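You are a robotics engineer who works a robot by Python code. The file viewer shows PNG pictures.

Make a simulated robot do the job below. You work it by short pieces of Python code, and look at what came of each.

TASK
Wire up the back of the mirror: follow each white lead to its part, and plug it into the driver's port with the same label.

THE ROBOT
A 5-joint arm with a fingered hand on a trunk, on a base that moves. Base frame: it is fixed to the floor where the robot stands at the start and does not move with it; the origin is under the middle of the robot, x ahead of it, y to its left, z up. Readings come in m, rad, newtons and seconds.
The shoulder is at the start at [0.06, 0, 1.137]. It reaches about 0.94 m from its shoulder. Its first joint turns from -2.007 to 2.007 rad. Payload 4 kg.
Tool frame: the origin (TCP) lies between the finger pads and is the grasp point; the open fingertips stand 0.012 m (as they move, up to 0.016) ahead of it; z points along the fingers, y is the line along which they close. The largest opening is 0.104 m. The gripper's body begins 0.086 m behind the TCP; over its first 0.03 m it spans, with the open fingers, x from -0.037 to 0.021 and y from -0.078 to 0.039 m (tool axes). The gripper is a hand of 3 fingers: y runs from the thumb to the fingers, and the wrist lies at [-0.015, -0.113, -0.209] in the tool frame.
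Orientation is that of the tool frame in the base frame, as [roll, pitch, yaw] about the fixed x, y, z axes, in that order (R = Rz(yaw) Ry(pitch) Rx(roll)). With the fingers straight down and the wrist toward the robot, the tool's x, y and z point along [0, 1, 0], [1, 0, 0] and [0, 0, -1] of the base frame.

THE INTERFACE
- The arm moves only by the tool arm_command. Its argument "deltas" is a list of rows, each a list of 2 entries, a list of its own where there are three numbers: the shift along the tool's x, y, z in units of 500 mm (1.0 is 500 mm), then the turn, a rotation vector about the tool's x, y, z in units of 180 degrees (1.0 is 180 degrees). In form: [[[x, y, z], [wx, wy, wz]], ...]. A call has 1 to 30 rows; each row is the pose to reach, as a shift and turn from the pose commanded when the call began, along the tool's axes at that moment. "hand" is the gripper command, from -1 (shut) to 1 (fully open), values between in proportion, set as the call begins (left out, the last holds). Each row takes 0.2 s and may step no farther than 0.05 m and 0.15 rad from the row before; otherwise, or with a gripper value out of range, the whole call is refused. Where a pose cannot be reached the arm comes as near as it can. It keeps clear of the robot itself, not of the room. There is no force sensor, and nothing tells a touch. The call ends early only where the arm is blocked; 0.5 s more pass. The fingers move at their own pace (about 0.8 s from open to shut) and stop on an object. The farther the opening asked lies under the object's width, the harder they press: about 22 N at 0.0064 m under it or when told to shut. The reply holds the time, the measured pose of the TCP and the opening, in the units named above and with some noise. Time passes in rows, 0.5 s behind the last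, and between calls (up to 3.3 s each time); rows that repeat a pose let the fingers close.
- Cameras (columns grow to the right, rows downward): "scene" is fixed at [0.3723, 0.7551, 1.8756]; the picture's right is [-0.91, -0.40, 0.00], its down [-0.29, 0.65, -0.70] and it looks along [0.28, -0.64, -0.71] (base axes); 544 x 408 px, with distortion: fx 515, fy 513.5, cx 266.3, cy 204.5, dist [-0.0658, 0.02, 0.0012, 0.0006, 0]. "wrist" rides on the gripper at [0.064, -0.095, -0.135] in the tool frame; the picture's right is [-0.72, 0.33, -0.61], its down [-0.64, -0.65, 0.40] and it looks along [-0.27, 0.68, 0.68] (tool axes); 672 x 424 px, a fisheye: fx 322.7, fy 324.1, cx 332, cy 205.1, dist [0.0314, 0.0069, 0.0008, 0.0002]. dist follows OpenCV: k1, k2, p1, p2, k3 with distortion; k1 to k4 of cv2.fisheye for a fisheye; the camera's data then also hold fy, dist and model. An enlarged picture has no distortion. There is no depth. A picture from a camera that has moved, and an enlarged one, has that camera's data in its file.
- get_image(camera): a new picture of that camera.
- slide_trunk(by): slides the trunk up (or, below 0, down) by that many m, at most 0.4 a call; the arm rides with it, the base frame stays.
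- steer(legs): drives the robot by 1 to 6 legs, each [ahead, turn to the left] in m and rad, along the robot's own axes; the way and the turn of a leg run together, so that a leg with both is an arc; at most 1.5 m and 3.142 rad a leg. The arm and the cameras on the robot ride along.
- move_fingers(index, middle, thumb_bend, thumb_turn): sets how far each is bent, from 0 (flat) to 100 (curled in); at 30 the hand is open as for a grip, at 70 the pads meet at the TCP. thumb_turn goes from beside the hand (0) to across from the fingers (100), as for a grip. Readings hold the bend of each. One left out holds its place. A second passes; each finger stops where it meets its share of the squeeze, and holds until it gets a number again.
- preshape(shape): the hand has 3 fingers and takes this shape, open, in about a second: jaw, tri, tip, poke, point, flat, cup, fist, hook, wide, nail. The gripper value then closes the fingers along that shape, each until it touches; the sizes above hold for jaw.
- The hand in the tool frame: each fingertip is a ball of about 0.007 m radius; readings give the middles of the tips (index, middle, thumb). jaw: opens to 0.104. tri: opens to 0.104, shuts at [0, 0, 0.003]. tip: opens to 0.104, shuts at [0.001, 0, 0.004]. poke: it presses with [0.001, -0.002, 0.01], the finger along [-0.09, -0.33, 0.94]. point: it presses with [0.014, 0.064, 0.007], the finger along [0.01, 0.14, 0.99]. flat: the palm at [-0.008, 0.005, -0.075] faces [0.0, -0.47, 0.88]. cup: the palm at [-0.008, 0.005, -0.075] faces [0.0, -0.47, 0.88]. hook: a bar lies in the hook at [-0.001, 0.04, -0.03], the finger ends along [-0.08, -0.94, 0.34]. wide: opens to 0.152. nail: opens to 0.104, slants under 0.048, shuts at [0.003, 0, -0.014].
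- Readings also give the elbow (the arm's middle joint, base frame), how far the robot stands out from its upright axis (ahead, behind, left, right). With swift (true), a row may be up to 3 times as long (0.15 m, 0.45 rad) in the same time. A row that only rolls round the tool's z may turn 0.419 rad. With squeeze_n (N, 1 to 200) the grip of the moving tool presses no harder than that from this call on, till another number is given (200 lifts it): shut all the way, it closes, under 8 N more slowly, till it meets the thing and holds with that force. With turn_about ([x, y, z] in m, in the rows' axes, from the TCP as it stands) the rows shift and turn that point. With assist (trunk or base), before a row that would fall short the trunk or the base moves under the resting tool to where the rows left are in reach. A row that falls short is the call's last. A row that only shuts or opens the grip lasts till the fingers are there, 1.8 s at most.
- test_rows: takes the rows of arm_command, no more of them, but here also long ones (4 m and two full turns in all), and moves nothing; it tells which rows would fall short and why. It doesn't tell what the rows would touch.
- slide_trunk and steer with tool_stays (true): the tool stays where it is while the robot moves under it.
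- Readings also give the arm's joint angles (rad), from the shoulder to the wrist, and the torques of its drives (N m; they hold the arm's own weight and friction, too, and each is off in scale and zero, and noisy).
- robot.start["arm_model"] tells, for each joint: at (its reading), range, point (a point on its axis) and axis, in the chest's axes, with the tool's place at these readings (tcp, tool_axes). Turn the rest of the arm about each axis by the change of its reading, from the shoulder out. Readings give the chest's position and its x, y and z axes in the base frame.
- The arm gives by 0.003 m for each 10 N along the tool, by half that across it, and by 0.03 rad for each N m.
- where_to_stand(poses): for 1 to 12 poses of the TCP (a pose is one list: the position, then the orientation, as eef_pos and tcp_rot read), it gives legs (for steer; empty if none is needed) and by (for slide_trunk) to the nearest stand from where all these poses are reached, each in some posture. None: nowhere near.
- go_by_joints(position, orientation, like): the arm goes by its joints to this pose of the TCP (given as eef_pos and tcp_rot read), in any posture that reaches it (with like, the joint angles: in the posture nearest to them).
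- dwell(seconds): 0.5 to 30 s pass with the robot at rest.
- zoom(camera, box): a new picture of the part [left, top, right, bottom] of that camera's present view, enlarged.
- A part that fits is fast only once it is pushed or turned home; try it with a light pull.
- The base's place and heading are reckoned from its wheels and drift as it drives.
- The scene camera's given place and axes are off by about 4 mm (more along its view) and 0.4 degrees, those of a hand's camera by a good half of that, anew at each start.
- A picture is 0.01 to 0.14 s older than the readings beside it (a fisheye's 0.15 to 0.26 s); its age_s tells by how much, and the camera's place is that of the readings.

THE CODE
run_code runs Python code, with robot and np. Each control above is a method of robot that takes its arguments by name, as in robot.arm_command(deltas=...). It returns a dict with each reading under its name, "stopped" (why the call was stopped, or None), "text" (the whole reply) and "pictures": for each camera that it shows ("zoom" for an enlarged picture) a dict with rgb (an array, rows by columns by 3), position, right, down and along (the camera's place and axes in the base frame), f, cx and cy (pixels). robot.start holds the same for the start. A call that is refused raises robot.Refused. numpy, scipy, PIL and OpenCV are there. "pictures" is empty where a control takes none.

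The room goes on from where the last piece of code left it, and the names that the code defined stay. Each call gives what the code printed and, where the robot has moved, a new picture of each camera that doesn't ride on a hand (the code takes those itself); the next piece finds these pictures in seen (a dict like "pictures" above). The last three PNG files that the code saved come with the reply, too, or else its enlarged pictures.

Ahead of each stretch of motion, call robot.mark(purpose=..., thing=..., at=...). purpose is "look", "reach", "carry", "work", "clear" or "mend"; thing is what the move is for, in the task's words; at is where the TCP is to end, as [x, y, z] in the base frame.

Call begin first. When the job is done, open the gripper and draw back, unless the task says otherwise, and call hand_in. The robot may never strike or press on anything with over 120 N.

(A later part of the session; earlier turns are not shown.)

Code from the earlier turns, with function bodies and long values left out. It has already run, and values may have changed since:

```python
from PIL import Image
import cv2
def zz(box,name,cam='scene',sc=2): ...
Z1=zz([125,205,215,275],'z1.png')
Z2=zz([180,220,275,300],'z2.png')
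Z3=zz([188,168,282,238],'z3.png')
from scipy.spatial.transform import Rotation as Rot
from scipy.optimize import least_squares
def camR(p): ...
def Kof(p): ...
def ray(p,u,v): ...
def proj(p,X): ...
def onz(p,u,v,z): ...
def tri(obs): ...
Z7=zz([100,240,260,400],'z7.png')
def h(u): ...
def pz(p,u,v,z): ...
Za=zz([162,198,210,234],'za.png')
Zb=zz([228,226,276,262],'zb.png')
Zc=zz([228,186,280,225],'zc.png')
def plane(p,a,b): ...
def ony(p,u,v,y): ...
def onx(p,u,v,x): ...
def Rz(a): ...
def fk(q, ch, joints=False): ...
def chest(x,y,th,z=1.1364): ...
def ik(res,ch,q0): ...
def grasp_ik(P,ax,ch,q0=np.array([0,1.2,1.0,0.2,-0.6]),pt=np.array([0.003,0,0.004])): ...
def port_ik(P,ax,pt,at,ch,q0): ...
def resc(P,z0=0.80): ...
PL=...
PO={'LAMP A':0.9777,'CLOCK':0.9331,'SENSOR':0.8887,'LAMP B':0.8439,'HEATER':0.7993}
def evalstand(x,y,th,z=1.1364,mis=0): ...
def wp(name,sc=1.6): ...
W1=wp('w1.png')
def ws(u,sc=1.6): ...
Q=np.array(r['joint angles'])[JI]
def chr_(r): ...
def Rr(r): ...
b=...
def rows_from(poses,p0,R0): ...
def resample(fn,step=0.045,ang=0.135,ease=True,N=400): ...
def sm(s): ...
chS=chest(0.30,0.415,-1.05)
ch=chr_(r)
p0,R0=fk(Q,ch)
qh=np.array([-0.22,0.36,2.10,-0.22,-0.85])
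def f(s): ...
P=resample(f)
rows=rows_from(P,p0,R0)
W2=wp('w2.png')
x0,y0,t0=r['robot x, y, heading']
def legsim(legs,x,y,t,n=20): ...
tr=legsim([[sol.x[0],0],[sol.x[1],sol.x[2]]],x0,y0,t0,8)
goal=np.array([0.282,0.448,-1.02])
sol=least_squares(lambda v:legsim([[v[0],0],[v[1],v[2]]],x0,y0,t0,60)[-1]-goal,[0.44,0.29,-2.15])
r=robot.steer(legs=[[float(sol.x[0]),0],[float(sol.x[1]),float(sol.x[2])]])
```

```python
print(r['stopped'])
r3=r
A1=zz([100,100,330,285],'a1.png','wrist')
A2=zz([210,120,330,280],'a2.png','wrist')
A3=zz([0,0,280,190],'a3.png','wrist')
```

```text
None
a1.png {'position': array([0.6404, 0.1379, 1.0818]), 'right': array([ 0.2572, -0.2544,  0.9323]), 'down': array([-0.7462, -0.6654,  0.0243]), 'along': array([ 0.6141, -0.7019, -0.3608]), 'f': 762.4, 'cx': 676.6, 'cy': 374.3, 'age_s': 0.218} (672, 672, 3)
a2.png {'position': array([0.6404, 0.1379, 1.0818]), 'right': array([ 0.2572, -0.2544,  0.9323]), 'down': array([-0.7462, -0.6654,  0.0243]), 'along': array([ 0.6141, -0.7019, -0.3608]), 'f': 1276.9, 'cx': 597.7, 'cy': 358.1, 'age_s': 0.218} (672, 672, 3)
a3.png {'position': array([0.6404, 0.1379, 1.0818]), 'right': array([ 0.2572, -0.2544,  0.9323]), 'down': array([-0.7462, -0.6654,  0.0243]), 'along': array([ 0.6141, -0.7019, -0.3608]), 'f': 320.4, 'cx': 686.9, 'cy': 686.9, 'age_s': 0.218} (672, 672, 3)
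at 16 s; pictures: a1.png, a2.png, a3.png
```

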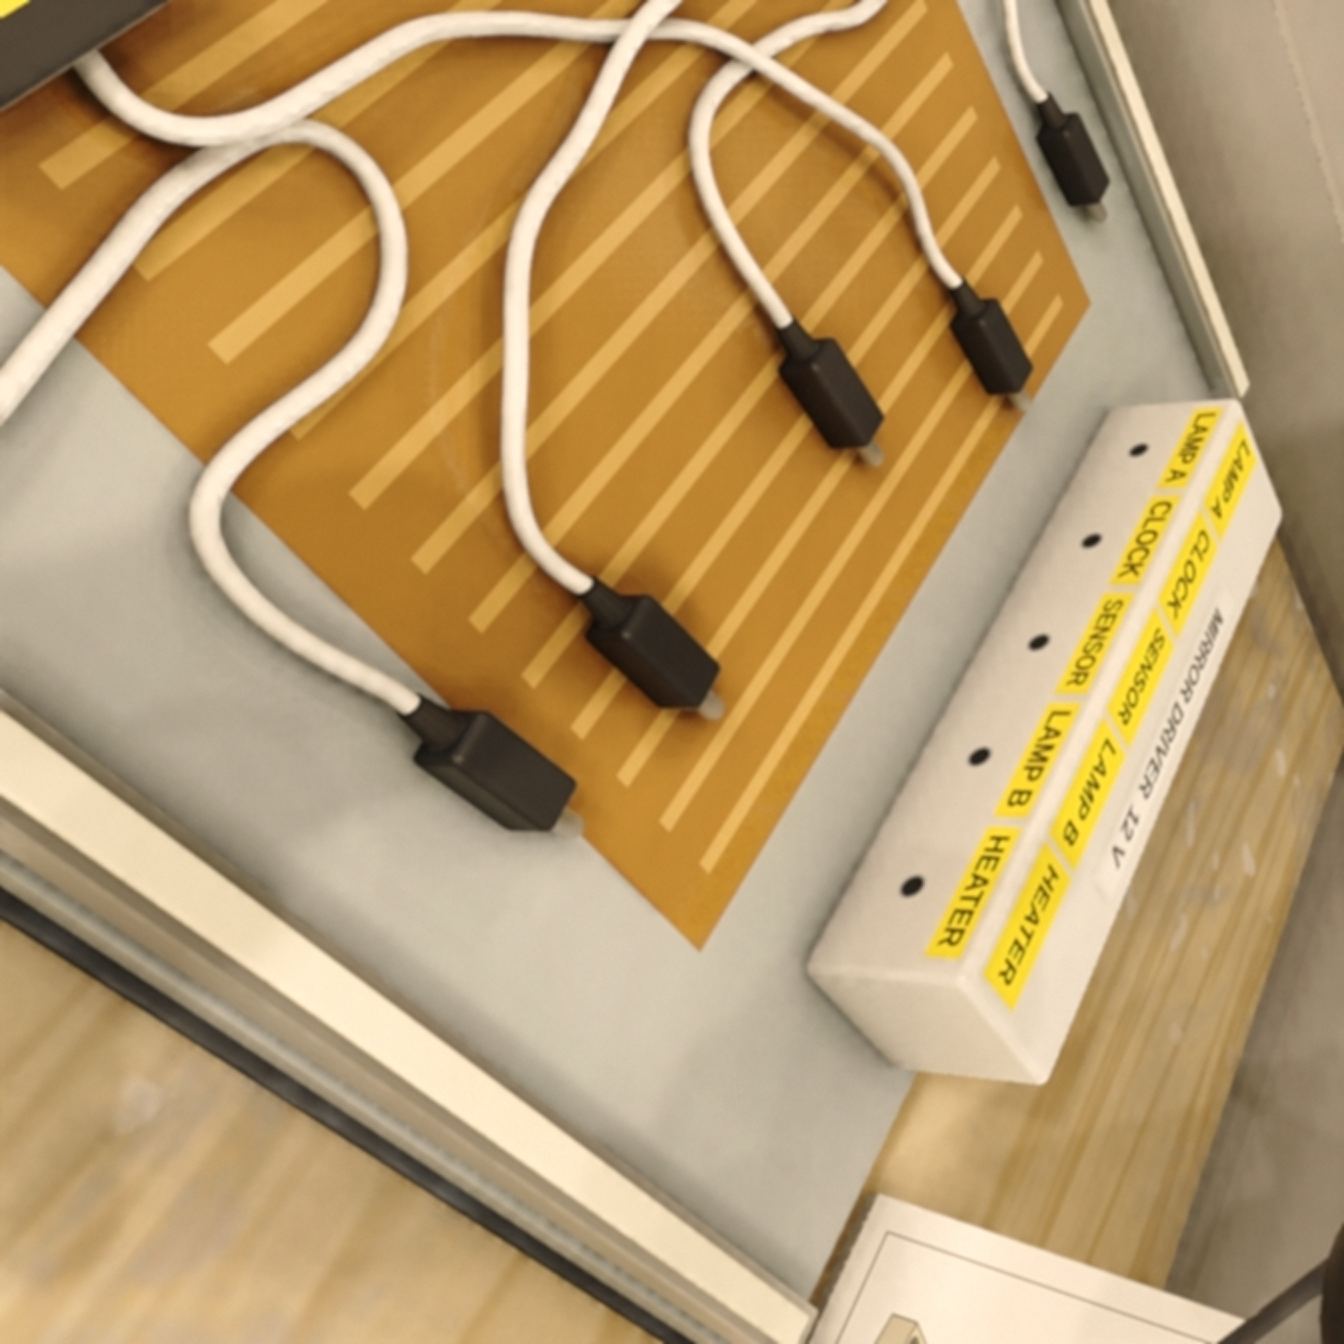

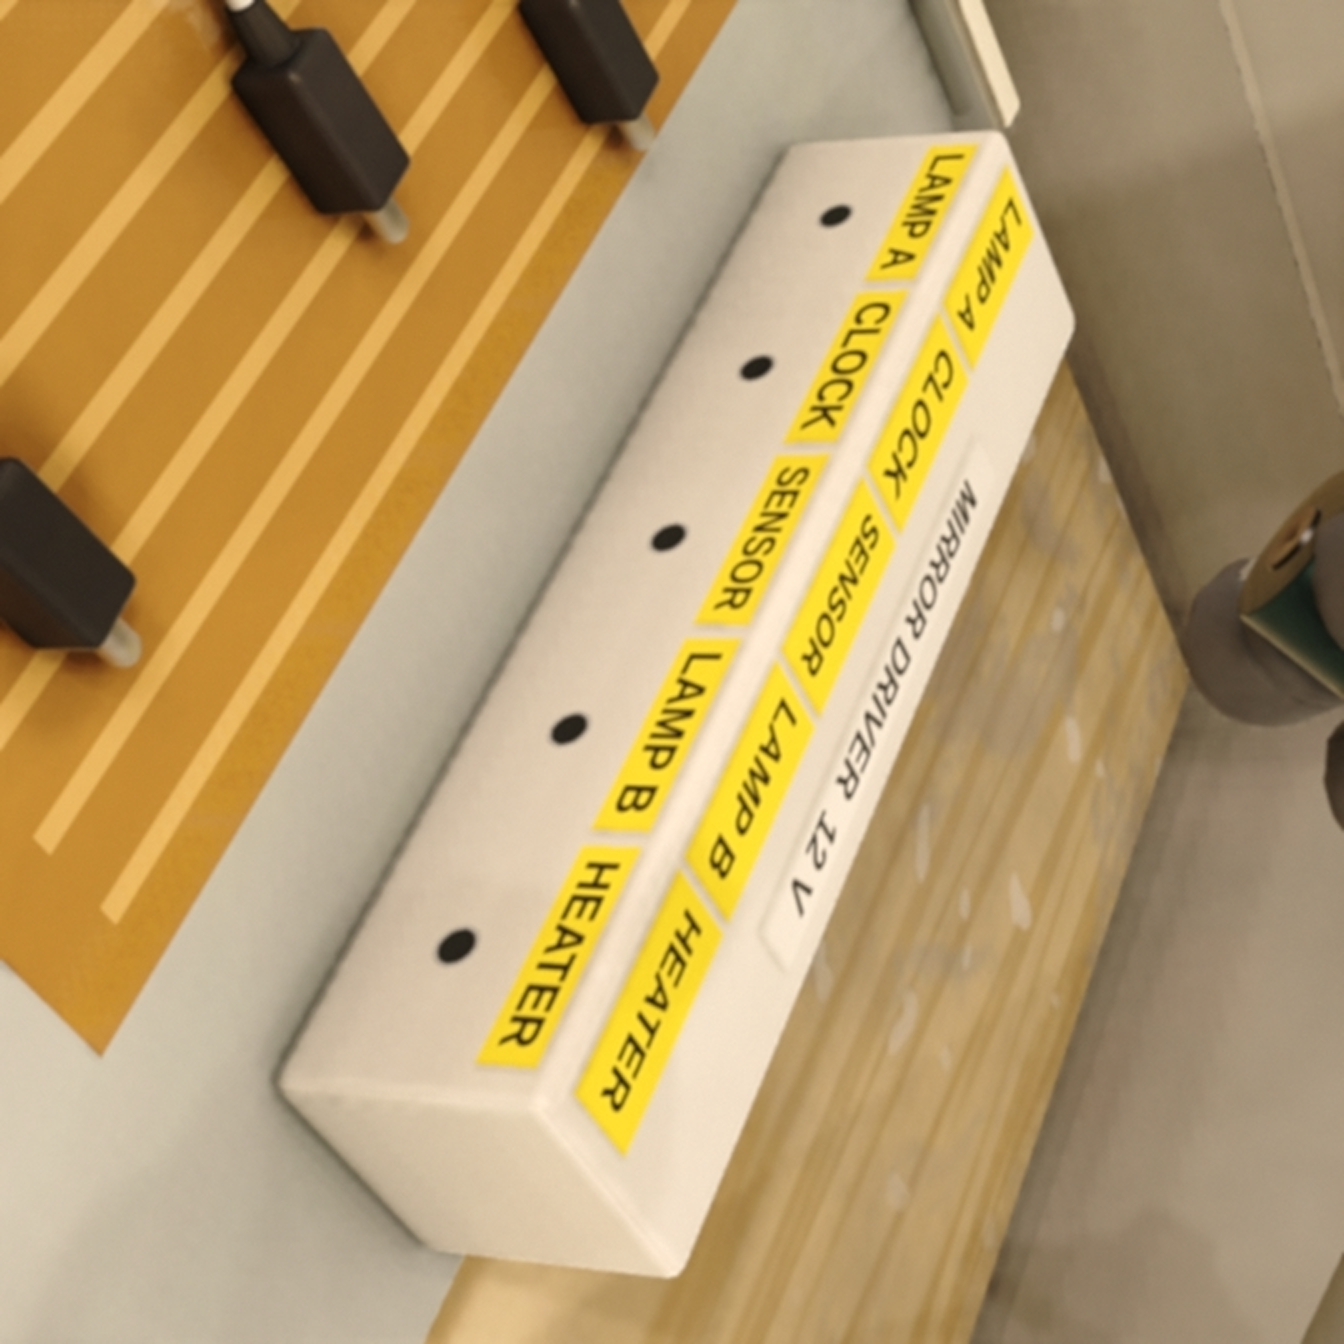

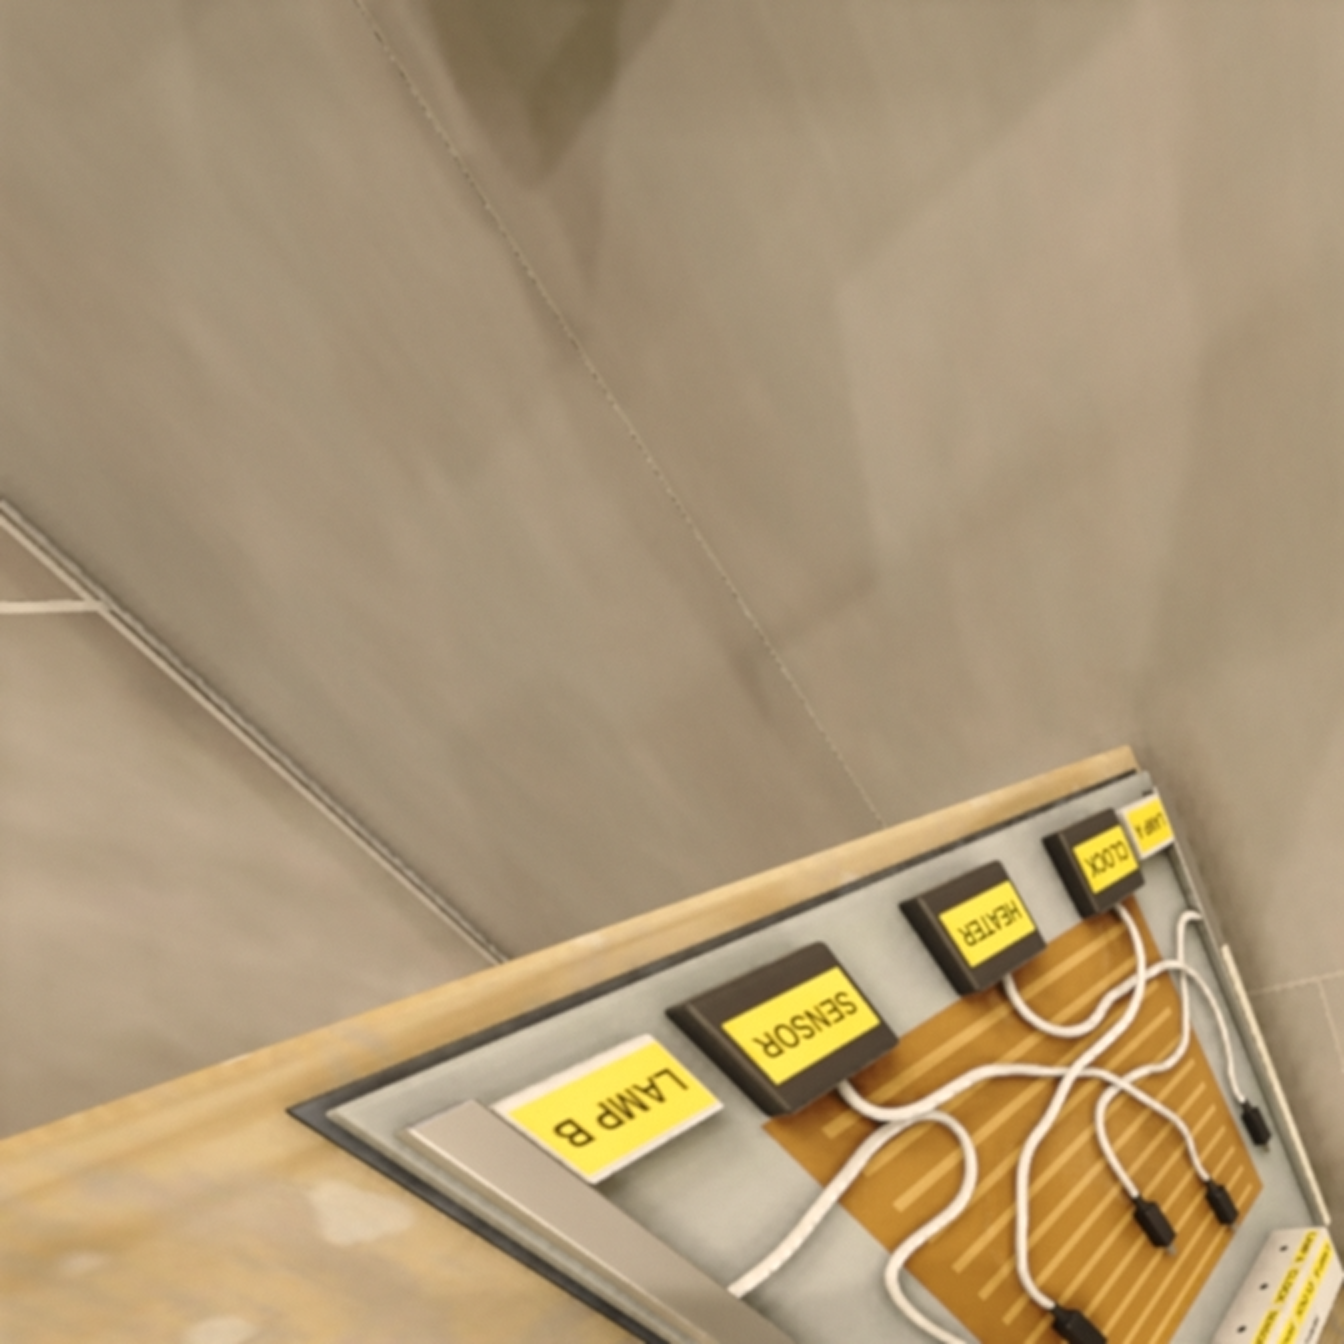

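```python
names=['LAMP A','CLOCK','SENSOR','LAMP B','HEATER']
cor=[((Z3,172,321),(A2,836,215)),((Z3,328,371),(A2,757,367)),((Z3,486,421),(A2,668,537)),((Z3,648,472),(A2,569,729)),((Z3,812,524),(A2,456,945)),
((Za,546,123),(A1,1090,302)),((Zb,896,87),(A2,102,1057)),((Z2,627,653),(A3,762,1127)),((Z7,918,350),(A3,286,1111)),((Zc,789,436),(A2,575,1095)),((Zc,840,348),(A2,626,1156))]
def moved(p,v):
    q=dict(p);R=Rz(v[2]);c=np.array([0.29,0.45,0])
    q['position']=R@(p['position']-c)+c+[v[0],v[1],0]
    for k in('right','down','along'): q[k]=R@p[k]
    return q
def res(v):
    out=[]
    for (p,u,w),(p2,u2,w2) in cor:
        o,d=ray(p,h(u),h(w));o2,d2=ray(moved(p2,v),h(u2),h(w2));n=np.cross(d,d2);out.append((o-o2)@n/np.linalg.norm(n))
    Xs=np.array([tri([(p,h(u),h(w)),(moved(p2,v),h(u2),h(w2))])[0] for (p,u,w),(p2,u2,w2) in cor])
    res.X=Xs
    return np.r_[out,(Xs[:5,2]-Xs[:5,2].mean())*0.3,(Xs[5:8,2]-Xs[5:8,2].mean())*0.3,0.02*v[0],0.02*v[1]]
s=least_squares(res,[0,0,0]);print(s.x,res(s.x));print(res.X); print(np.linalg.norm(np.diff(res.X[:5],axis=0),axis=1))
```

```text
[-0.0206  0.0034 -0.0214] [-0.0001 -0.0001  0.      0.0002  0.0004  0.0001  0.     -0.0003  0.0003 -0.0001 -0.0002 -0.      0.0001 -0.      0.     -0.     -0.0001  0.      0.0001
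 -0.0004  0.0001]
[[ 0.9693 -0.1412  0.8334]
 [ 0.9252 -0.141   0.8337]
 [ 0.8817 -0.1415  0.8333]
 [ 0.8376 -0.1416  0.8336]
 [ 0.7939 -0.1419  0.8334]
 [ 1.0103 -0.1109  0.8117]
 [ 0.7519 -0.1119  0.8122]
 [ 0.7521  0.0878  0.8123]
 [ 0.6821  0.1329  0.8035]
 [ 0.7725 -0.1464  0.8629]
 [ 0.7729 -0.1641  0.8627]]
[0.0441 0.0435 0.0441 0.0437]
at 16 s; pictures: none, as the robot has not moved
```

```python
drift=s.x.copy()
def s2o(P,v=None):
    v=drift if v is None else v
    c=np.array([0.29,0.45,0]);return Rz(-v[2])@(np.array(P)-c-[v[0],v[1],0])+c
zm=0.812
def evalstand(x,y,th,z=1.1364,mis=0):
    ch=chest(x,y,th,z);print('stand',x,y,np.degrees(th),z)
    for k,(P,yaw) in PL.items():
        P=s2o(resc(P));yaw=yaw-np.degrees(drift[2]);a=np.radians(yaw-mis);ax=np.array([np.sin(a),-np.cos(a),0]);a=np.radians(yaw);axt=np.array([np.sin(a),-np.cos(a),0])
        q,e=grasp_ik(P,ax,ch);p,R,J=fk(q,ch,True);phi=np.degrees(np.arccos(-R[2,2]))
        T=s2o(resc([PO[k],-0.1538+0.016,0.8195]))
        q2,e2=port_ik(T,Rz(-drift[2])@np.array([0,-1,0.]),np.array([0.003,0,0.004]),R.T@axt,ch,q);p2,R2,J2=fk(q2,ch,True)
        cam=np.array([0.064,-0.095,-0.135])
        print(f'{k:7s} phi {phi:5.1f} e {e:.4f} q {q.round(2)} camz {(p+R@cam)[2]-zm:.3f}| roll {np.degrees(np.arcsin(R2[2,1])):5.1f} e {e2:.4f} q {q2.round(2)} camz {(p2+R2@cam)[2]-zm:.3f}')
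x,y,_=r['chest position'];t=r['robot x, y, heading'][2]
for a in (0.04,0.06):
  for mis in (0,6): evalstand(x+a*np.cos(t),y+a*np.sin(t),t,1.06,mis)
```

```text
stand 0.31361365504287025 0.42047143824035005 -56.95200483600383 1.06
HEATER  phi  33.8 e 0.0000 q [-0.47  1.29  0.71  0.3  -0.84] camz 0.088| roll -12.2 e 0.0000 q [-0.23  0.85  1.48  0.13 -1.04] camz 0.119
SENSOR  phi  35.4 e 0.0000 q [-0.41  1.05  1.2   0.03 -0.87] camz 0.084| roll  -4.8 e 0.0000 q [-0.31  0.99  1.25  0.1  -0.94] camz 0.105
LAMP A  phi  36.7 e 0.0000 q [-0.39  0.87  1.59 -0.19 -0.89] camz 0.081| roll   3.8 e 0.0000 q [-0.38  1.17  0.95  0.09 -0.84] camz 0.088
CLOCK   phi  49.5 e 0.0000 q [-0.32  0.77  1.95 -0.6  -1.1 ] camz 0.050| roll  23.9 e 0.0000 q [-0.34  1.08  1.41 -0.69 -0.8 ] camz 0.021
LAMP B  phi  56.6 e 0.0000 q [-0.29  0.75  2.12 -0.85 -1.19] camz 0.032| roll  21.8 e 0.0000 q [-0.27  0.99  1.71 -0.94 -0.91] camz 0.008
stand 0.31361365504287025 0.42047143824035005 -56.95200483600383 1.06
HEATER  phi  26.8 e 0.0000 q [-0.47  1.38  0.51  0.48 -0.7 ] camz 0.103| roll -10.8 e 0.0000 q [-0.23  0.87  1.42  0.22 -0.89] camz 0.130
SENSOR  phi  28.0 e 0.0000 q [-0.4   1.08  1.11  0.17 -0.72] camz 0.100| roll  -4.2 e 0.0000 q [-0.3   1.01  1.17  0.23 -0.79] camz 0.119
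LAMP A  phi  29.2 e 0.0000 q [-0.38  0.88  1.52 -0.05 -0.75] camz 0.098| roll   3.3 e 0.0000 q [-0.37  1.22  0.81  0.27 -0.7 ] camz 0.106
CLOCK   phi  38.9 e 0.0000 q [-0.31  0.74  1.88 -0.38 -0.93] camz 0.076| roll  15.9 e 0.0000 q [-0.34  1.04  1.32 -0.33 -0.71] camz 0.064
LAMP B  phi  43.7 e 0.0000 q [-0.28  0.69  2.06 -0.56 -1.01] camz 0.064| roll  12.9 e 0.0000 q [-0.27  0.9   1.64 -0.51 -0.82] camz 0.058
stand 0.32452048256430543 0.4037071573605251 -56.95200483600383 1.06
HEATER  phi  33.0 e 0.0000 q [-0.48  1.21  0.87  0.23 -0.82] camz 0.089| roll -12.4 e 0.0000 q [-0.24  0.81  1.56  0.1  -1.03] camz 0.121
SENSOR  phi  34.6 e 0.0000 q [-0.42  1.    1.3  -0.01 -0.85] camz 0.086| roll  -5.0 e 0.0000 q [-0.32  0.94  1.35  0.07 -0.93] camz 0.107
LAMP A  phi  35.8 e 0.0000 q [-0.4   0.83  1.66 -0.22 -0.88] camz 0.083| roll   3.6 e 0.0000 q [-0.39  1.11  1.07  0.05 -0.83] camz 0.090
CLOCK   phi  48.3 e 0.0000 q [-0.33  0.74  2.01 -0.62 -1.08] camz 0.053| roll  22.6 e 0.0000 q [-0.35  1.04  1.5  -0.7  -0.8 ] camz 0.026
LAMP B  phi  55.1 e 0.0000 q [-0.3   0.72  2.18 -0.86 -1.17] camz 0.036| roll  19.7 e 0.0000 q [-0.28  0.94  1.78 -0.92 -0.92] camz 0.015
stand 0.32452048256430543 0.4037071573605251 -56.95200483600383 1.06
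HEATER  phi  26.1 e 0.0000 q [-0.48  1.26  0.74  0.37 -0.68] camz 0.104| roll -11.0 e 0.0000 q [-0.23  0.82  1.5   0.19 -0.88] camz 0.131
SENSOR  phi  27.4 e 0.0000 q [-0.41  1.02  1.22  0.12 -0.71] camz 0.101| roll  -4.3 e 0.0000 q [-0.31  0.96  1.27  0.19 -0.78] camz 0.121
LAMP A  phi  28.5 e 0.0000 q [-0.39  0.84  1.6  -0.09 -0.73] camz 0.099| roll   3.1 e 0.0000 q [-0.38  1.14  0.96  0.21 -0.69] camz 0.108
CLOCK   phi  38.1 e 0.0000 q [-0.32  0.71  1.94 -0.4  -0.92] camz 0.078| roll  15.6 e 0.0000 q [-0.34  0.99  1.41 -0.36 -0.7 ] camz 0.067
LAMP B  phi  42.8 e 0.0000 q [-0.29  0.66  2.12 -0.58 -0.99] camz 0.067| roll  12.4 e 0.0000 q [-0.27  0.86  1.72 -0.53 -0.81] camz 0.061
at 16 s; pictures: none, as the robot has not moved
```

```python
robot.mark(purpose='reach',thing='SENSOR plug (close in on the table, lower the trunk)',at=[0.749,-0.047,0.94])
r=robot.steer(legs=[[0.05,0]]); print(r['text'],r['stopped'])
if r['stopped'] is None:
    W4=wp(None); r4=r
    B1=zz([60,60,330,285],'b1.png','wrist',1.5)
    r=robot.slide_trunk(by=-0.075); print(r['text'],r['stopped'])
    r=robot.preshape(shape='tip'); print(r['text'])
    W5=wp('w5.png')
```

```text
clock: 17.2
eef_pos: [0.7487, -0.0477, 1.0154]
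tcp_rot: [3.089, 0.629, 1.411]
grip_width: 0.1037
shape: jaw
bend: [30.0, 30.0, 30.0, 97.0]
fingertips: [[0.0057, 0.0579, 0.0036], [-0.0111, 0.0588, 0.0045], [-0.0001, -0.0593, 0.0018]]
joint angles: [-0.218, 0.36, 0.0, 2.103, 0.0, -0.225, -0.848]
joint torques: [-0.66, -14.99, 1.47, -5.6, 0.16, -0.76, 0.09]
elbow: [0.4632, 0.2547, 1.4417]
trunk travel left (down, up): [-0.65, 0.34]
robot x, y, heading: [0.3178, 0.4118, -0.988]
stands out: [0.678, 0.286, 0.326, 0.326]
chest position: [0.3189, 0.4102, 1.1371]
chest axes: [[0.5483, -0.8363, -0.0002], [0.8363, 0.5483, -0.0001], [0.0002, -0.0001, 1.0]] None
b1.png {'position': array([0.6696, 0.0957, 1.0824]), 'right': array([ 0.2576, -0.2544,  0.9321]), 'down': array([-0.7462, -0.6652,  0.0246]), 'along': array([ 0.6138, -0.7019, -0.3612]), 'f': 577.4, 'cx': 675.5, 'cy': 422.0, 'age_s': 0.216} (672, 672, 3)
clock: 18.7
eef_pos: [0.7486, -0.0478, 0.9415]
tcp_rot: [3.089, 0.629, 1.411]
grip_width: 0.1037
shape: jaw
bend: [30.0, 30.0, 30.0, 97.0]
fingertips: [[0.0057, 0.0579, 0.0036], [-0.0111, 0.0588, 0.0045], [-0.0001, -0.0593, 0.0018]]
joint angles: [-0.22, 0.36, 0.0, 2.103, 0.0, -0.225, -0.848]
joint torques: [-0.51, -14.6, 1.44, -5.61, 0.15, -0.84, 0.09]
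elbow: [0.4619, 0.2517, 1.3673]
trunk travel left (down, up): [-0.575, 0.415]
robot x, y, heading: [0.3178, 0.4118, -0.99]
stands out: [0.677, 0.286, 0.326, 0.326]
chest position: [0.3192, 0.4101, 1.062]
chest axes: [[0.5482, -0.8364, -0.0001], [0.8364, 0.5482, -0.0001], [0.0001, -0.0001, 1.0]] None
clock: 19.6
eef_pos: [0.7481, -0.0486, 0.9419]
tcp_rot: [3.089, 0.629, 1.411]
grip_width: 0.0981
shape: tip
bend: [31.0, 90.0, 30.0, 97.0]
fingertips: [[-0.0001, 0.0577, 0.0021], [-0.0088, -0.0035, -0.0438], [-0.0001, -0.0593, 0.0018]]
joint angles: [-0.22, 0.36, 0.0, 2.103, 0.0, -0.225, -0.848]
joint torques: [-0.3, -14.8, 1.39, -5.75, 0.14, -0.76, 0.06]
elbow: [0.4624, 0.2529, 1.3659]
trunk travel left (down, up): [-0.575, 0.415]
robot x, y, heading: [0.3178, 0.4118, -0.99]
stands out: [0.67, 0.286, 0.326, 0.326]
chest position: [0.3191, 0.4101, 1.062]
chest axes: [[0.5481, -0.8364, 0.0], [0.8364, 0.5481, -0.0001], [0.0001, 0.0, 1.0]]
at 20 s; pictures: scene, b1.png, w5.png
```

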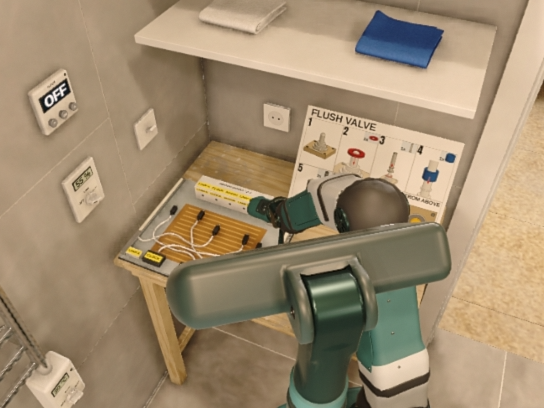

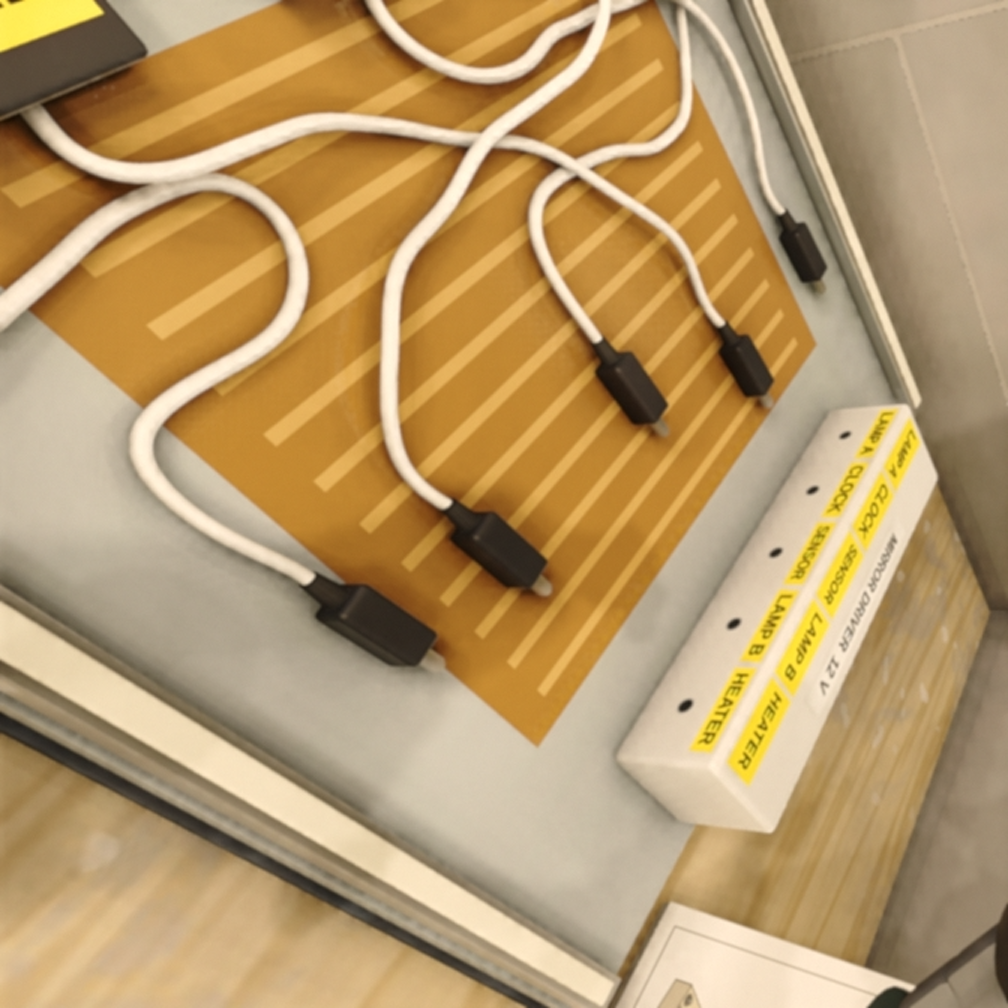

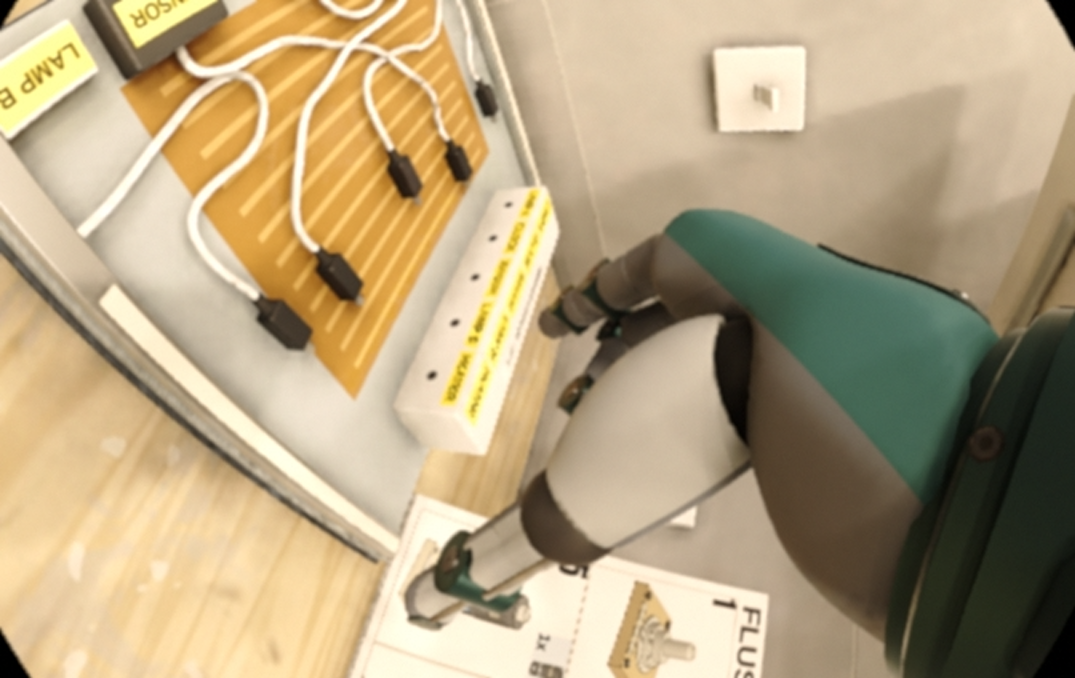

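```python
r5=r
B2=zz([60,40,340,300],'b2.png','wrist',1.5)
def rect(p,O,ex,ey,w,hh,res=0.00025):
    nx,ny=int(w/res),int(hh/res)
    X=np.array(O)+np.arange(nx)[None,:,None]*res*np.array(ex)+np.arange(ny)[:,None,None]*res*np.array(ey)
    uv=proj(p,X.reshape(-1,3)).reshape(ny,nx,2).astype(np.float32)
    return cv2.remap(p['rgb'],uv[...,0],uv[...,1],cv2.INTER_CUBIC)
Zall=robot.start['pictures']['scene']
im=np.zeros((1000,1400,3),np.uint8)
for p in (Z3,Z1,Z2):
    a=rect(p,[1.05,-0.15,0.812],[-1,0,0],[0,1,0],0.35,0.25); m=a.sum(2)>0; im[m]=a[m]
Image.fromarray(im).save('r1.png')
a=rect(Z3,[1.0,-0.1416,0.87],[-1,0,0],[0,0,-1],0.24,0.065,0.0002)
b=rect(moved(A2,drift),[1.0,-0.1416,0.87],[-1,0,0],[0,0,-1],0.24,0.065,0.0002)
Image.fromarray(np.vstack([a,b])).save('r2.png')
```

```text
b2.png {'position': array([0.6692, 0.0959, 1.0064]), 'right': array([ 0.2556, -0.2533,  0.933 ]), 'down': array([-0.745 , -0.6666,  0.0231]), 'along': array([ 0.6161, -0.701 , -0.3591]), 'f': 547.3, 'cx': 657.1, 'cy': 428.5, 'age_s': 0.227} (672, 672, 3)
Traceback (most recent call last):
  File "code20", line 12, in <module>
    a=rect(p,[1.05,-0.15,0.812],[-1,0,0],[0,1,0],0.35,0.25); m=a.sum(2)>0; im[m]=a[m]
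                                                                           ~~^^^
IndexError: boolean index did not match indexed array along axis 1; size of axis is 1400 but size of corresponding boolean axis is 1399
at 22 s; pictures: b2.png
```

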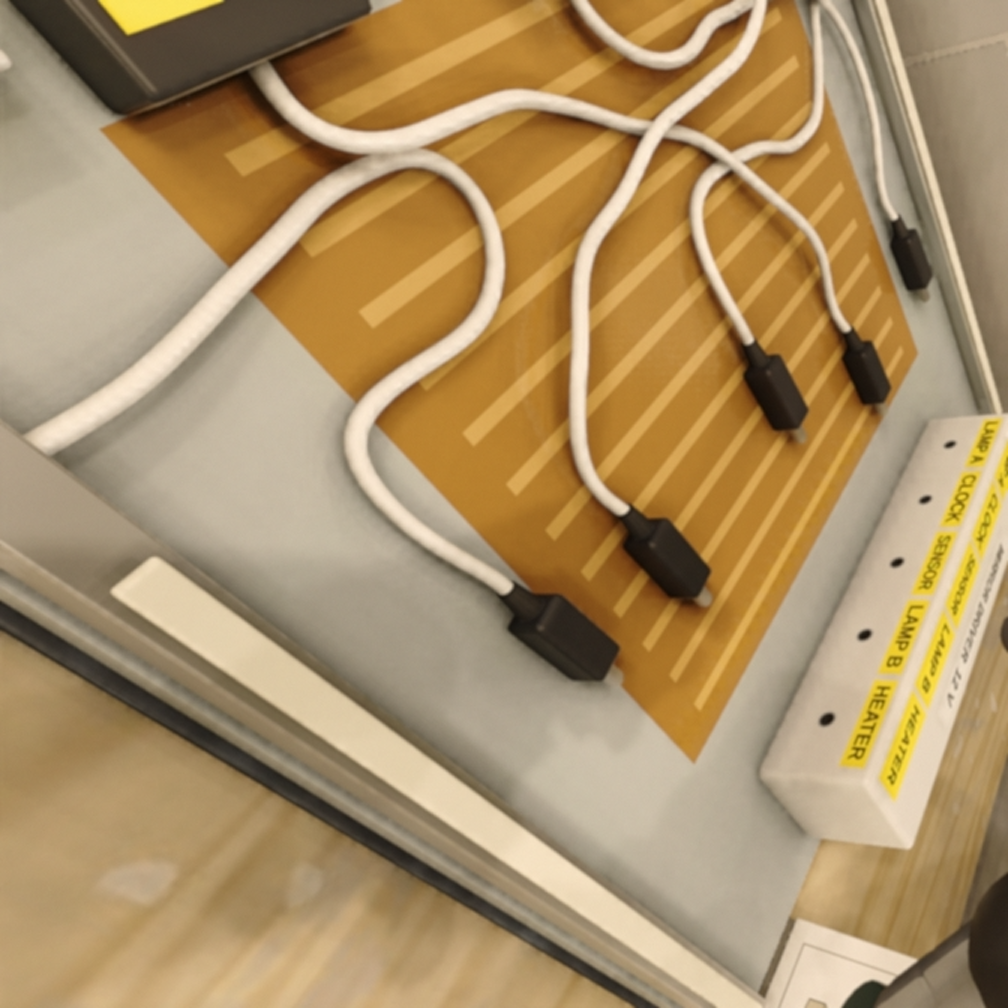

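```python
def rect(p,O,ex,ey,w,hh,res=0.00025):
    nx,ny=int(round(w/res)),int(round(hh/res))
    X=np.array(O)+np.arange(nx)[None,:,None]*res*np.array(ex)+np.arange(ny)[:,None,None]*res*np.array(ey)
    uv=proj(p,X.reshape(-1,3)).reshape(ny,nx,2).astype(np.float32)
    return cv2.remap(p['rgb'],uv[...,0],uv[...,1],cv2.INTER_CUBIC)
im=np.zeros((1000,1400,3),np.uint8)
for p in (Z3,Z1,Z2):
    a=rect(p,[1.05,-0.15,0.812],[-1,0,0],[0,1,0],0.35,0.25); m=cv2.erode((a.sum(2)>0).astype(np.uint8),np.ones((9,9)))>0; im[m]=a[m]
Image.fromarray(im).save('r1.png')
a=rect(Z3,[1.0,-0.1416,0.87],[-1,0,0],[0,0,-1],0.24,0.065,0.0002)
b=rect(moved(A2,drift),[1.0,-0.1416,0.87],[-1,0,0],[0,0,-1],0.24,0.065,0.0002)
Image.fromarray(np.vstack([a,b])).save('r2.png')
```

```text
at 22 s; pictures: r1.png, r2.png
```

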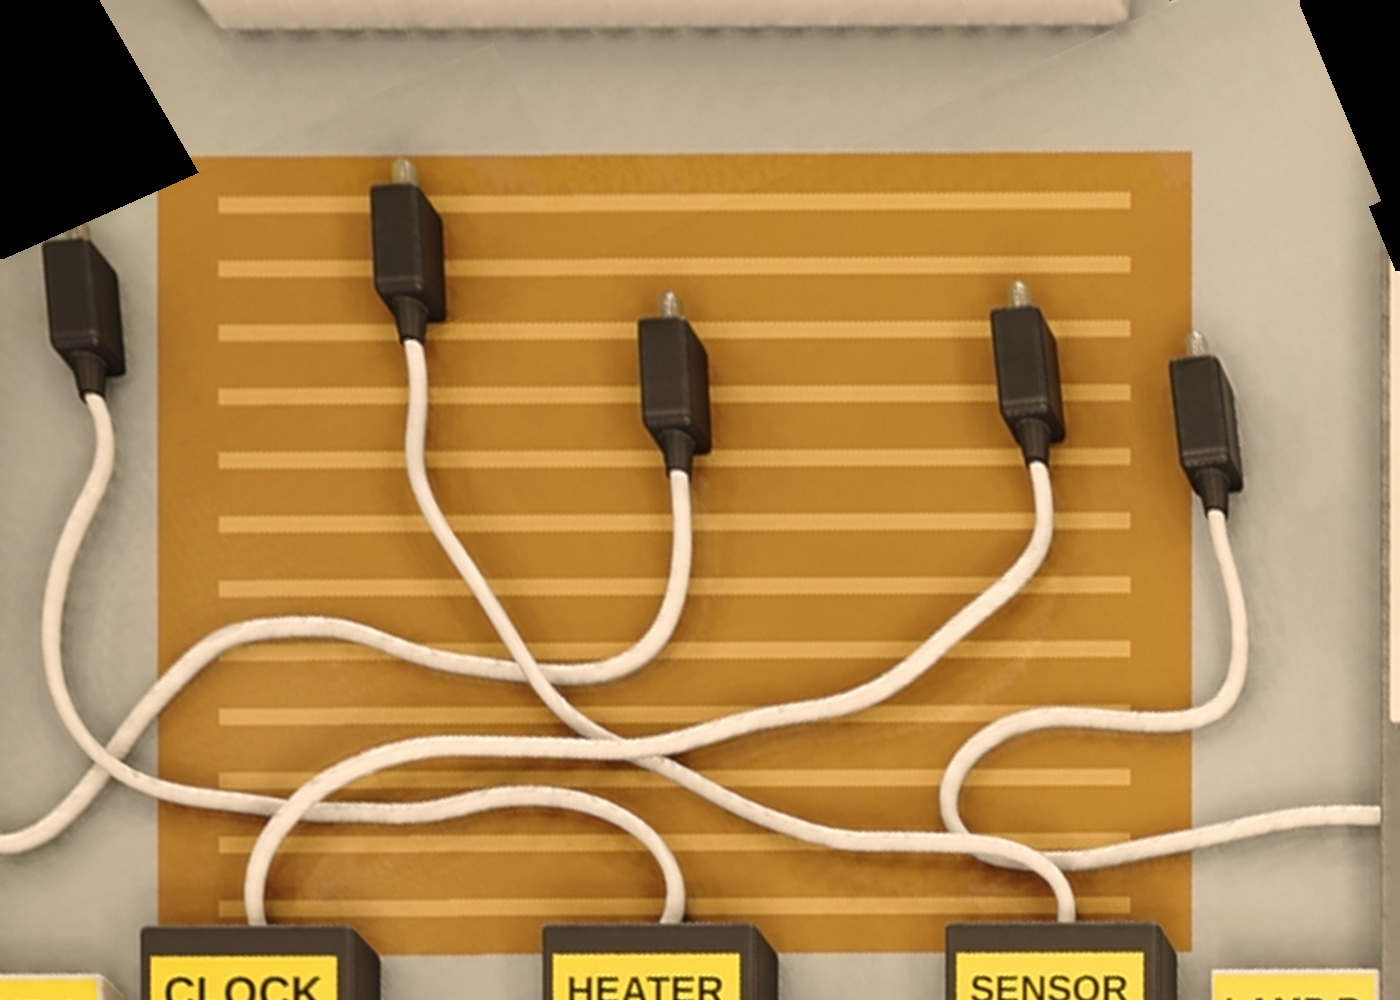

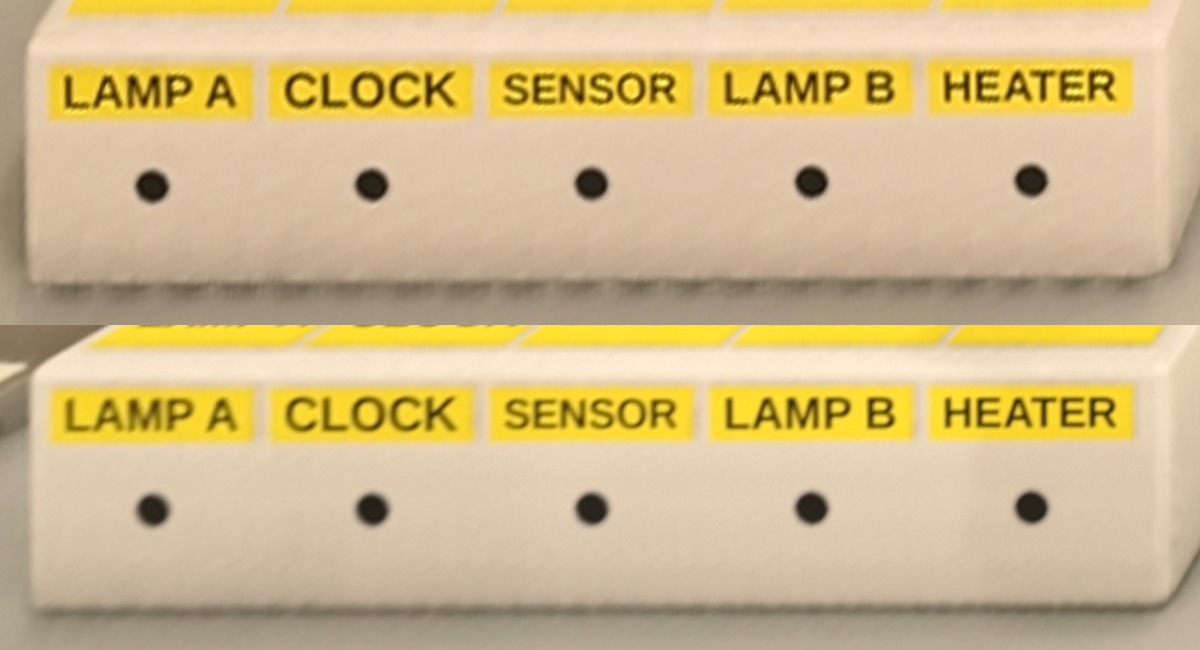

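```python
from scipy.ndimage import map_coordinates, gaussian_filter
MP=dict(px=0.129,py0=0.030,py1=0.230,sx=0.114,sy0=0.042,sw=0.002,sz=0.0,pz=0.0215,pr=0.0032,lx=0.0203,lz0=0.0345,lz1=0.0455,ly=0.0,pyy=0.0,sp=0.044,xo=0.0)
def model(m):
    X=[];T=[];N=[];C=[]
    def seg(a,b,n,c,k):
        a=np.array(a,float);b=np.array(b,float)
        for s in (np.arange(k)+0.5)/k: X.append(a+(b-a)*s);T.append((b-a)/np.linalg.norm(b-a));N.append(n);C.append(c)
    for k in range(12):
        y=m['sy0']+0.016*k
        for sg in(-1,1):
            seg([-m['sx']+.002,y+sg*m['sw'],m['sz']],[m['sx']-.002,y+sg*m['sw'],m['sz']],[0,sg,0],0,24)
            seg([sg*m['sx'],y-.001,m['sz']],[sg*m['sx'],y+.001,m['sz']],[sg,0,0],0,2)
    for sg in(-1,1): seg([sg*m['px'],m['py0']+.003,0],[sg*m['px'],0.21,0],[sg,0,0],1,40)
    seg([-m['px']+.003,m['py0'],0],[m['px']-.003,m['py0'],0],[0,-1,0],1,50)
    for i in range(5):
        x=m['sp']*(2-i)+m['xo']
        for a in np.arange(16)*np.pi/8:
            n=np.array([np.cos(a),0,np.sin(a)]);X.append(np.array([x,m['pyy'],m['pz']])+m['pr']*n);T.append([-n[2],0,n[0]]);N.append(n);C.append(2)
        seg([x-.017,m['ly'],m['lz0']],[x+.017,m['ly'],m['lz0']],[0,0,-1],3,8);seg([x-.017,m['ly'],m['lz1']],[x+.017,m['ly'],m['lz1']],[0,0,1],3,8)
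        for sg in(-1,1): seg([x+sg*m['lx'],m['ly'],m['lz0']+.002],[x+sg*m['lx'],m['ly'],m['lz1']-.002],[sg,0,0],3,4)
    return np.array(X),np.array(T,float),np.array(N,float),np.array(C)
def camM(p,R,t):
    q={k:v for k,v in p.items()};q['position']=t;q['right'],q['down'],q['along']=R.T;return q
def measure(p,X,T,N,C,rng):
    # p: camera in mirror frame
    im=p['rgb'].astype(np.float32);H,W=im.shape[:2]
    if '_g' not in p: p['_g']=np.stack([gaussian_filter(im[...,c],0.8) for c in range(3)])
    G=p['_g']
    dep=(X-p['position'])@p['along']
    u=proj(p,X);t=proj(p,X+1e-4*T)-u;t/=np.linalg.norm(t,axis=1)[:,None];n=np.c_[-t[:,1],t[:,0]]
    dn=proj(p,X+1e-4*N)-u;sg=np.sign((n*dn).sum(1));n*=sg[:,None];ppm=(n*dn).sum(1)*10
    ss=np.arange(-rng-4,rng+4.01,0.5);pts=u[:,None]+ss[None,:,None]*n[:,None]
    ok=(dep>0.02)&(pts[...,0].min(1)>1)&(pts[...,0].max(1)<W-2)&(pts[...,1].min(1)>1)&(pts[...,1].max(1)<H-2)&(ppm>0.7)
    idx=[];off=[]
    prof=np.stack([map_coordinates(G[c],[pts[...,1],pts[...,0]],order=1,mode='nearest') for c in range(3)],-1)
    for i in np.where(ok)[0]:
        P=prof[i];c=C[i]
        f=-P[:,1] if c==0 else (P[:,2] if c in(1,3) else P[:,1])
        g=np.gradient(f);g=np.convolve(g,[.25,.5,.25],'same');j=8+np.argmax(g[8:-8])
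        if g[j]<(1.5 if c==0 else 4) or g[j]<g[j-1] or g[j]<g[j+1]: continue
        a,b=P[j-6],P[j+6]
        orange=lambda v:v[0]>110 and v[2]<0.52*v[0] and 0.55*v[0]<v[1]<0.85*v[0]
        grey=lambda v:v[0]>95 and v[2]>0.66*v[0]
        if c==0 and not(orange(a) and orange(b) and 10<a[1]-b[1]<62): continue
        if c==1 and not(orange(a) and grey(b) and b[0]<225): continue
        if c==2 and not(a[1]<85 and grey(b)): continue
        if c==3 and not(a[2]<0.55*a[0] and a[0]>150 and a[1]>0.75*a[0] and grey(b)): continue
        d=0.5*(g[j-1]-g[j+1])/(g[j-1]-2*g[j]+g[j+1]-1e-9)
        idx.append(i);off.append(ss[j]+0.5*d)
    idx=np.array(idx,int);off=np.array(off)
    return idx,u[idx]+off[:,None]*n[idx],n[idx]
def upd(R,t,v): return R@Rot.from_rotvec(v[:3]).as_matrix(),t+v[3:6]
def track(ps,R,t,rngs=(9,6,4,3),verbose=False,prior=1.0):
    X,T,N,C=model(MP);R0,t0=R,t
    for p in ps:
        if '_g' not in p: p['_g']=np.stack([gaussian_filter(p['rgb'][...,c].astype(np.float32),0.8) for c in range(3)])
    for rg in rngs:
        ms=[measure(camM(p,R,t),X,T,N,C,rg) for p in ps]
        def f(v):
            R1,t1=upd(R,t,v)
            return np.concatenate([((proj(camM(p,R1,t1),X[i])-u)*n).sum(1) for p,(i,u,n) in zip(ps,ms) if len(i)]+[prior*(t1-t0)/0.01,prior*Rot.from_matrix(R0.T@R1).as_rotvec()/0.03])
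        s=least_squares(f,np.zeros(6),loss='cauchy',f_scale=max(0.5,rg/5),x_scale=1e-3);R,t=upd(R,t,s.x)
    cov=np.linalg.inv(s.jac.T@s.jac)*0.25
    if verbose: print('n',[np.bincount(C[m[0]],minlength=4).tolist() for m in ms],'med',round(float(np.median(np.abs(s.fun))),2),'sd mm',np.sqrt(np.diag(cov))[3:]*1e3)
    return R,t,ms
def pnp(p,pts,uvs,R,t):
    s=least_squares(lambda v:(proj(camM(p,*upd(R,t,v)),np.array(pts))-np.array(uvs)).ravel(),np.zeros(6),x_scale=1e-3);return upd(R,t,s.x)
ports=[[0.044*(2-i),0,0.0215] for i in range(5)]
Ms=(Rz(0.004),np.array([0.8814,-0.1413,0.812]))
def toM(p,M): return M[0].T@camR(p),M[0].T@(p['position']-M[1])
views=[]
R,t=toM(Z1,Ms);R,t,_=track([Z1,Z2,Z3,Za,Zb,Zc],R,t,verbose=True);views.append(([Z1,Z2,Z3,Za,Zb,Zc],R,t));print(t,toM(Z1,Ms)[1])
R,t=toM(moved(A1,drift),Ms);R,t,_=track([A1,A2],R,t,verbose=True);views.append(([A1,A2],R,t));print(t,toM(moved(A1,drift),Ms)[1])
h15=lambda u:(np.array(u)+0.5)/1.5-0.5
R,t=pnp(B1,ports+[[.129,.03,0],[-.129,.03,0]],h15([(845,435),(812,490),(775,552),(734,623),(685,706),(817,344),(538,746)]),*toM(moved(B1,drift),Ms))
R,t,_=track([B1],R,t,(4,3,3),verbose=True);views.append(([B1],R,t));print(t,toM(moved(B1,drift),Ms)[1])
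R,t=pnp(B2,ports+[[.129,.03,0],[-.129,.03,0],[-.129,.23,0]],h15([(950,444),(925,499),(897,562),(865,634),(827,719),(918,354),(695,764),(101,128)]),*toM(moved(B2,drift),Ms))
R,t,_=track([B2],R,t,(4,3,3),verbose=True);views.append(([B2],R,t));print(t,toM(moved(B2,drift),Ms)[1])
```

```text
n [[295, 45, 0, 0], [393, 44, 0, 0], [178, 54, 80, 118], [111, 42, 0, 0], [110, 23, 0, 0], [8, 13, 48, 62]] med 0.16 sd mm [0.5559 0.2732 0.5144]
[-0.5104  0.8985  1.0574] [-0.5055  0.8984  1.0636]
n [[389, 100, 78, 105], [141, 51, 80, 120]] med 0.23 sd mm [0.1477 0.1326 0.2133]
[-0.2686  0.2758  0.2696] [-0.2673  0.2763  0.2698]
n [[460, 108, 53, 97]] med 0.16 sd mm [0.1388 0.1937 0.22  ]
[-0.242   0.2351  0.2699] [-0.2392  0.2333  0.2704]
n [[425, 83, 70, 88]] med 0.17 sd mm [0.1245 0.1327 0.1875]
[-0.2428  0.2341  0.1951] [-0.2395  0.2336  0.1944]
at 22 s; pictures: none, as the robot has not moved
```

```python
keys=['px','py0','sx','sy0','sw','sz','pz','pr','lx','lz0','lz1','ly','sp','xo']
def bundle(views,keys):
    X,T,N,C=model(MP)
    ms=[[measure(camM(p,R,t),X,T,N,C,3) for p in ps] for ps,R,t in views]
    def f(v):
        m=dict(MP)
        for k,d in zip(keys,v): m[k]+=d
        X=model(m)[0];out=[v[:len(keys)]/0.003]
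        for j,(ps,R,t) in enumerate(views):
            R1,t1=upd(R,t,v[len(keys)+6*j:][:6])
            for p,(i,u,n) in zip(ps,ms[j]):
                if len(i): out.append(((proj(camM(p,R1,t1),X[i])-u)*n).sum(1))
        return np.concatenate(out)
    s=least_squares(f,np.zeros(len(keys)+6*len(views)),loss='cauchy',f_scale=0.5,x_scale=1e-3,max_nfev=15)
    for k,d in zip(keys,s.x): MP[k]+=d
    for j,(ps,R,t) in enumerate(views): views[j]=(ps,*upd(R,t,s.x[len(keys)+6*j:][:6]))
    print({k:round(v*1e3,2) for k,v in MP.items()},np.median(np.abs(s.fun)))
bundle(views,keys);bundle(views,keys)
for ps,R,t in views:
    Rb=camR(ps[0]);RM=Rb@R.T;print(t,'mirror in base',ps[0]['position']-RM@t,np.degrees(Rot.from_matrix(RM).as_rotvec()))
```

```text
{'px': np.float64(129.78), 'py0': np.float64(29.46), 'py1': 230.0, 'sx': np.float64(114.47), 'sy0': np.float64(41.55), 'sw': np.float64(2.04), 'sz': np.float64(0.12), 'pz': np.float64(22.05), 'pr': np.float64(3.05), 'lx': np.float64(20.34), 'lz0': np.float64(35.71), 'lz1': np.float64(46.34), 'ly': np.float64(0.01), 'pyy': 0.0, 'sp': np.float64(43.96), 'xo': np.float64(-0.22)} 0.10548888948235988
{'px': np.float64(129.77), 'py0': np.float64(29.47), 'py1': 230.0, 'sx': np.float64(114.47), 'sy0': np.float64(41.55), 'sw': np.float64(2.04), 'sz': np.float64(0.11), 'pz': np.float64(22.05), 'pr': np.float64(3.06), 'lx': np.float64(20.34), 'lz0': np.float64(35.72), 'lz1': np.float64(46.34), 'ly': np.float64(0.03), 'pyy': 0.0, 'sp': np.float64(43.95), 'xo': np.float64(-0.21)} 0.10470014642978757
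[-0.5187  0.8948  1.0607] mirror in base [ 0.8815 -0.1412  0.8117] [-0.0574  0.4661 -0.0507]
[-0.2701  0.2751  0.2688] mirror in base [ 0.9147 -0.1315  0.8115] [0.0641 0.2507 1.1439]
[-0.2436  0.2342  0.2695] mirror in base [ 0.9161 -0.1333  0.8111] [0.1704 0.267  1.0238]
[-0.244   0.2334  0.1946] mirror in base [ 0.9176 -0.132   0.8108] [0.0994 0.1311 1.1943]
at 22 s; pictures: none, as the robot has not moved
```

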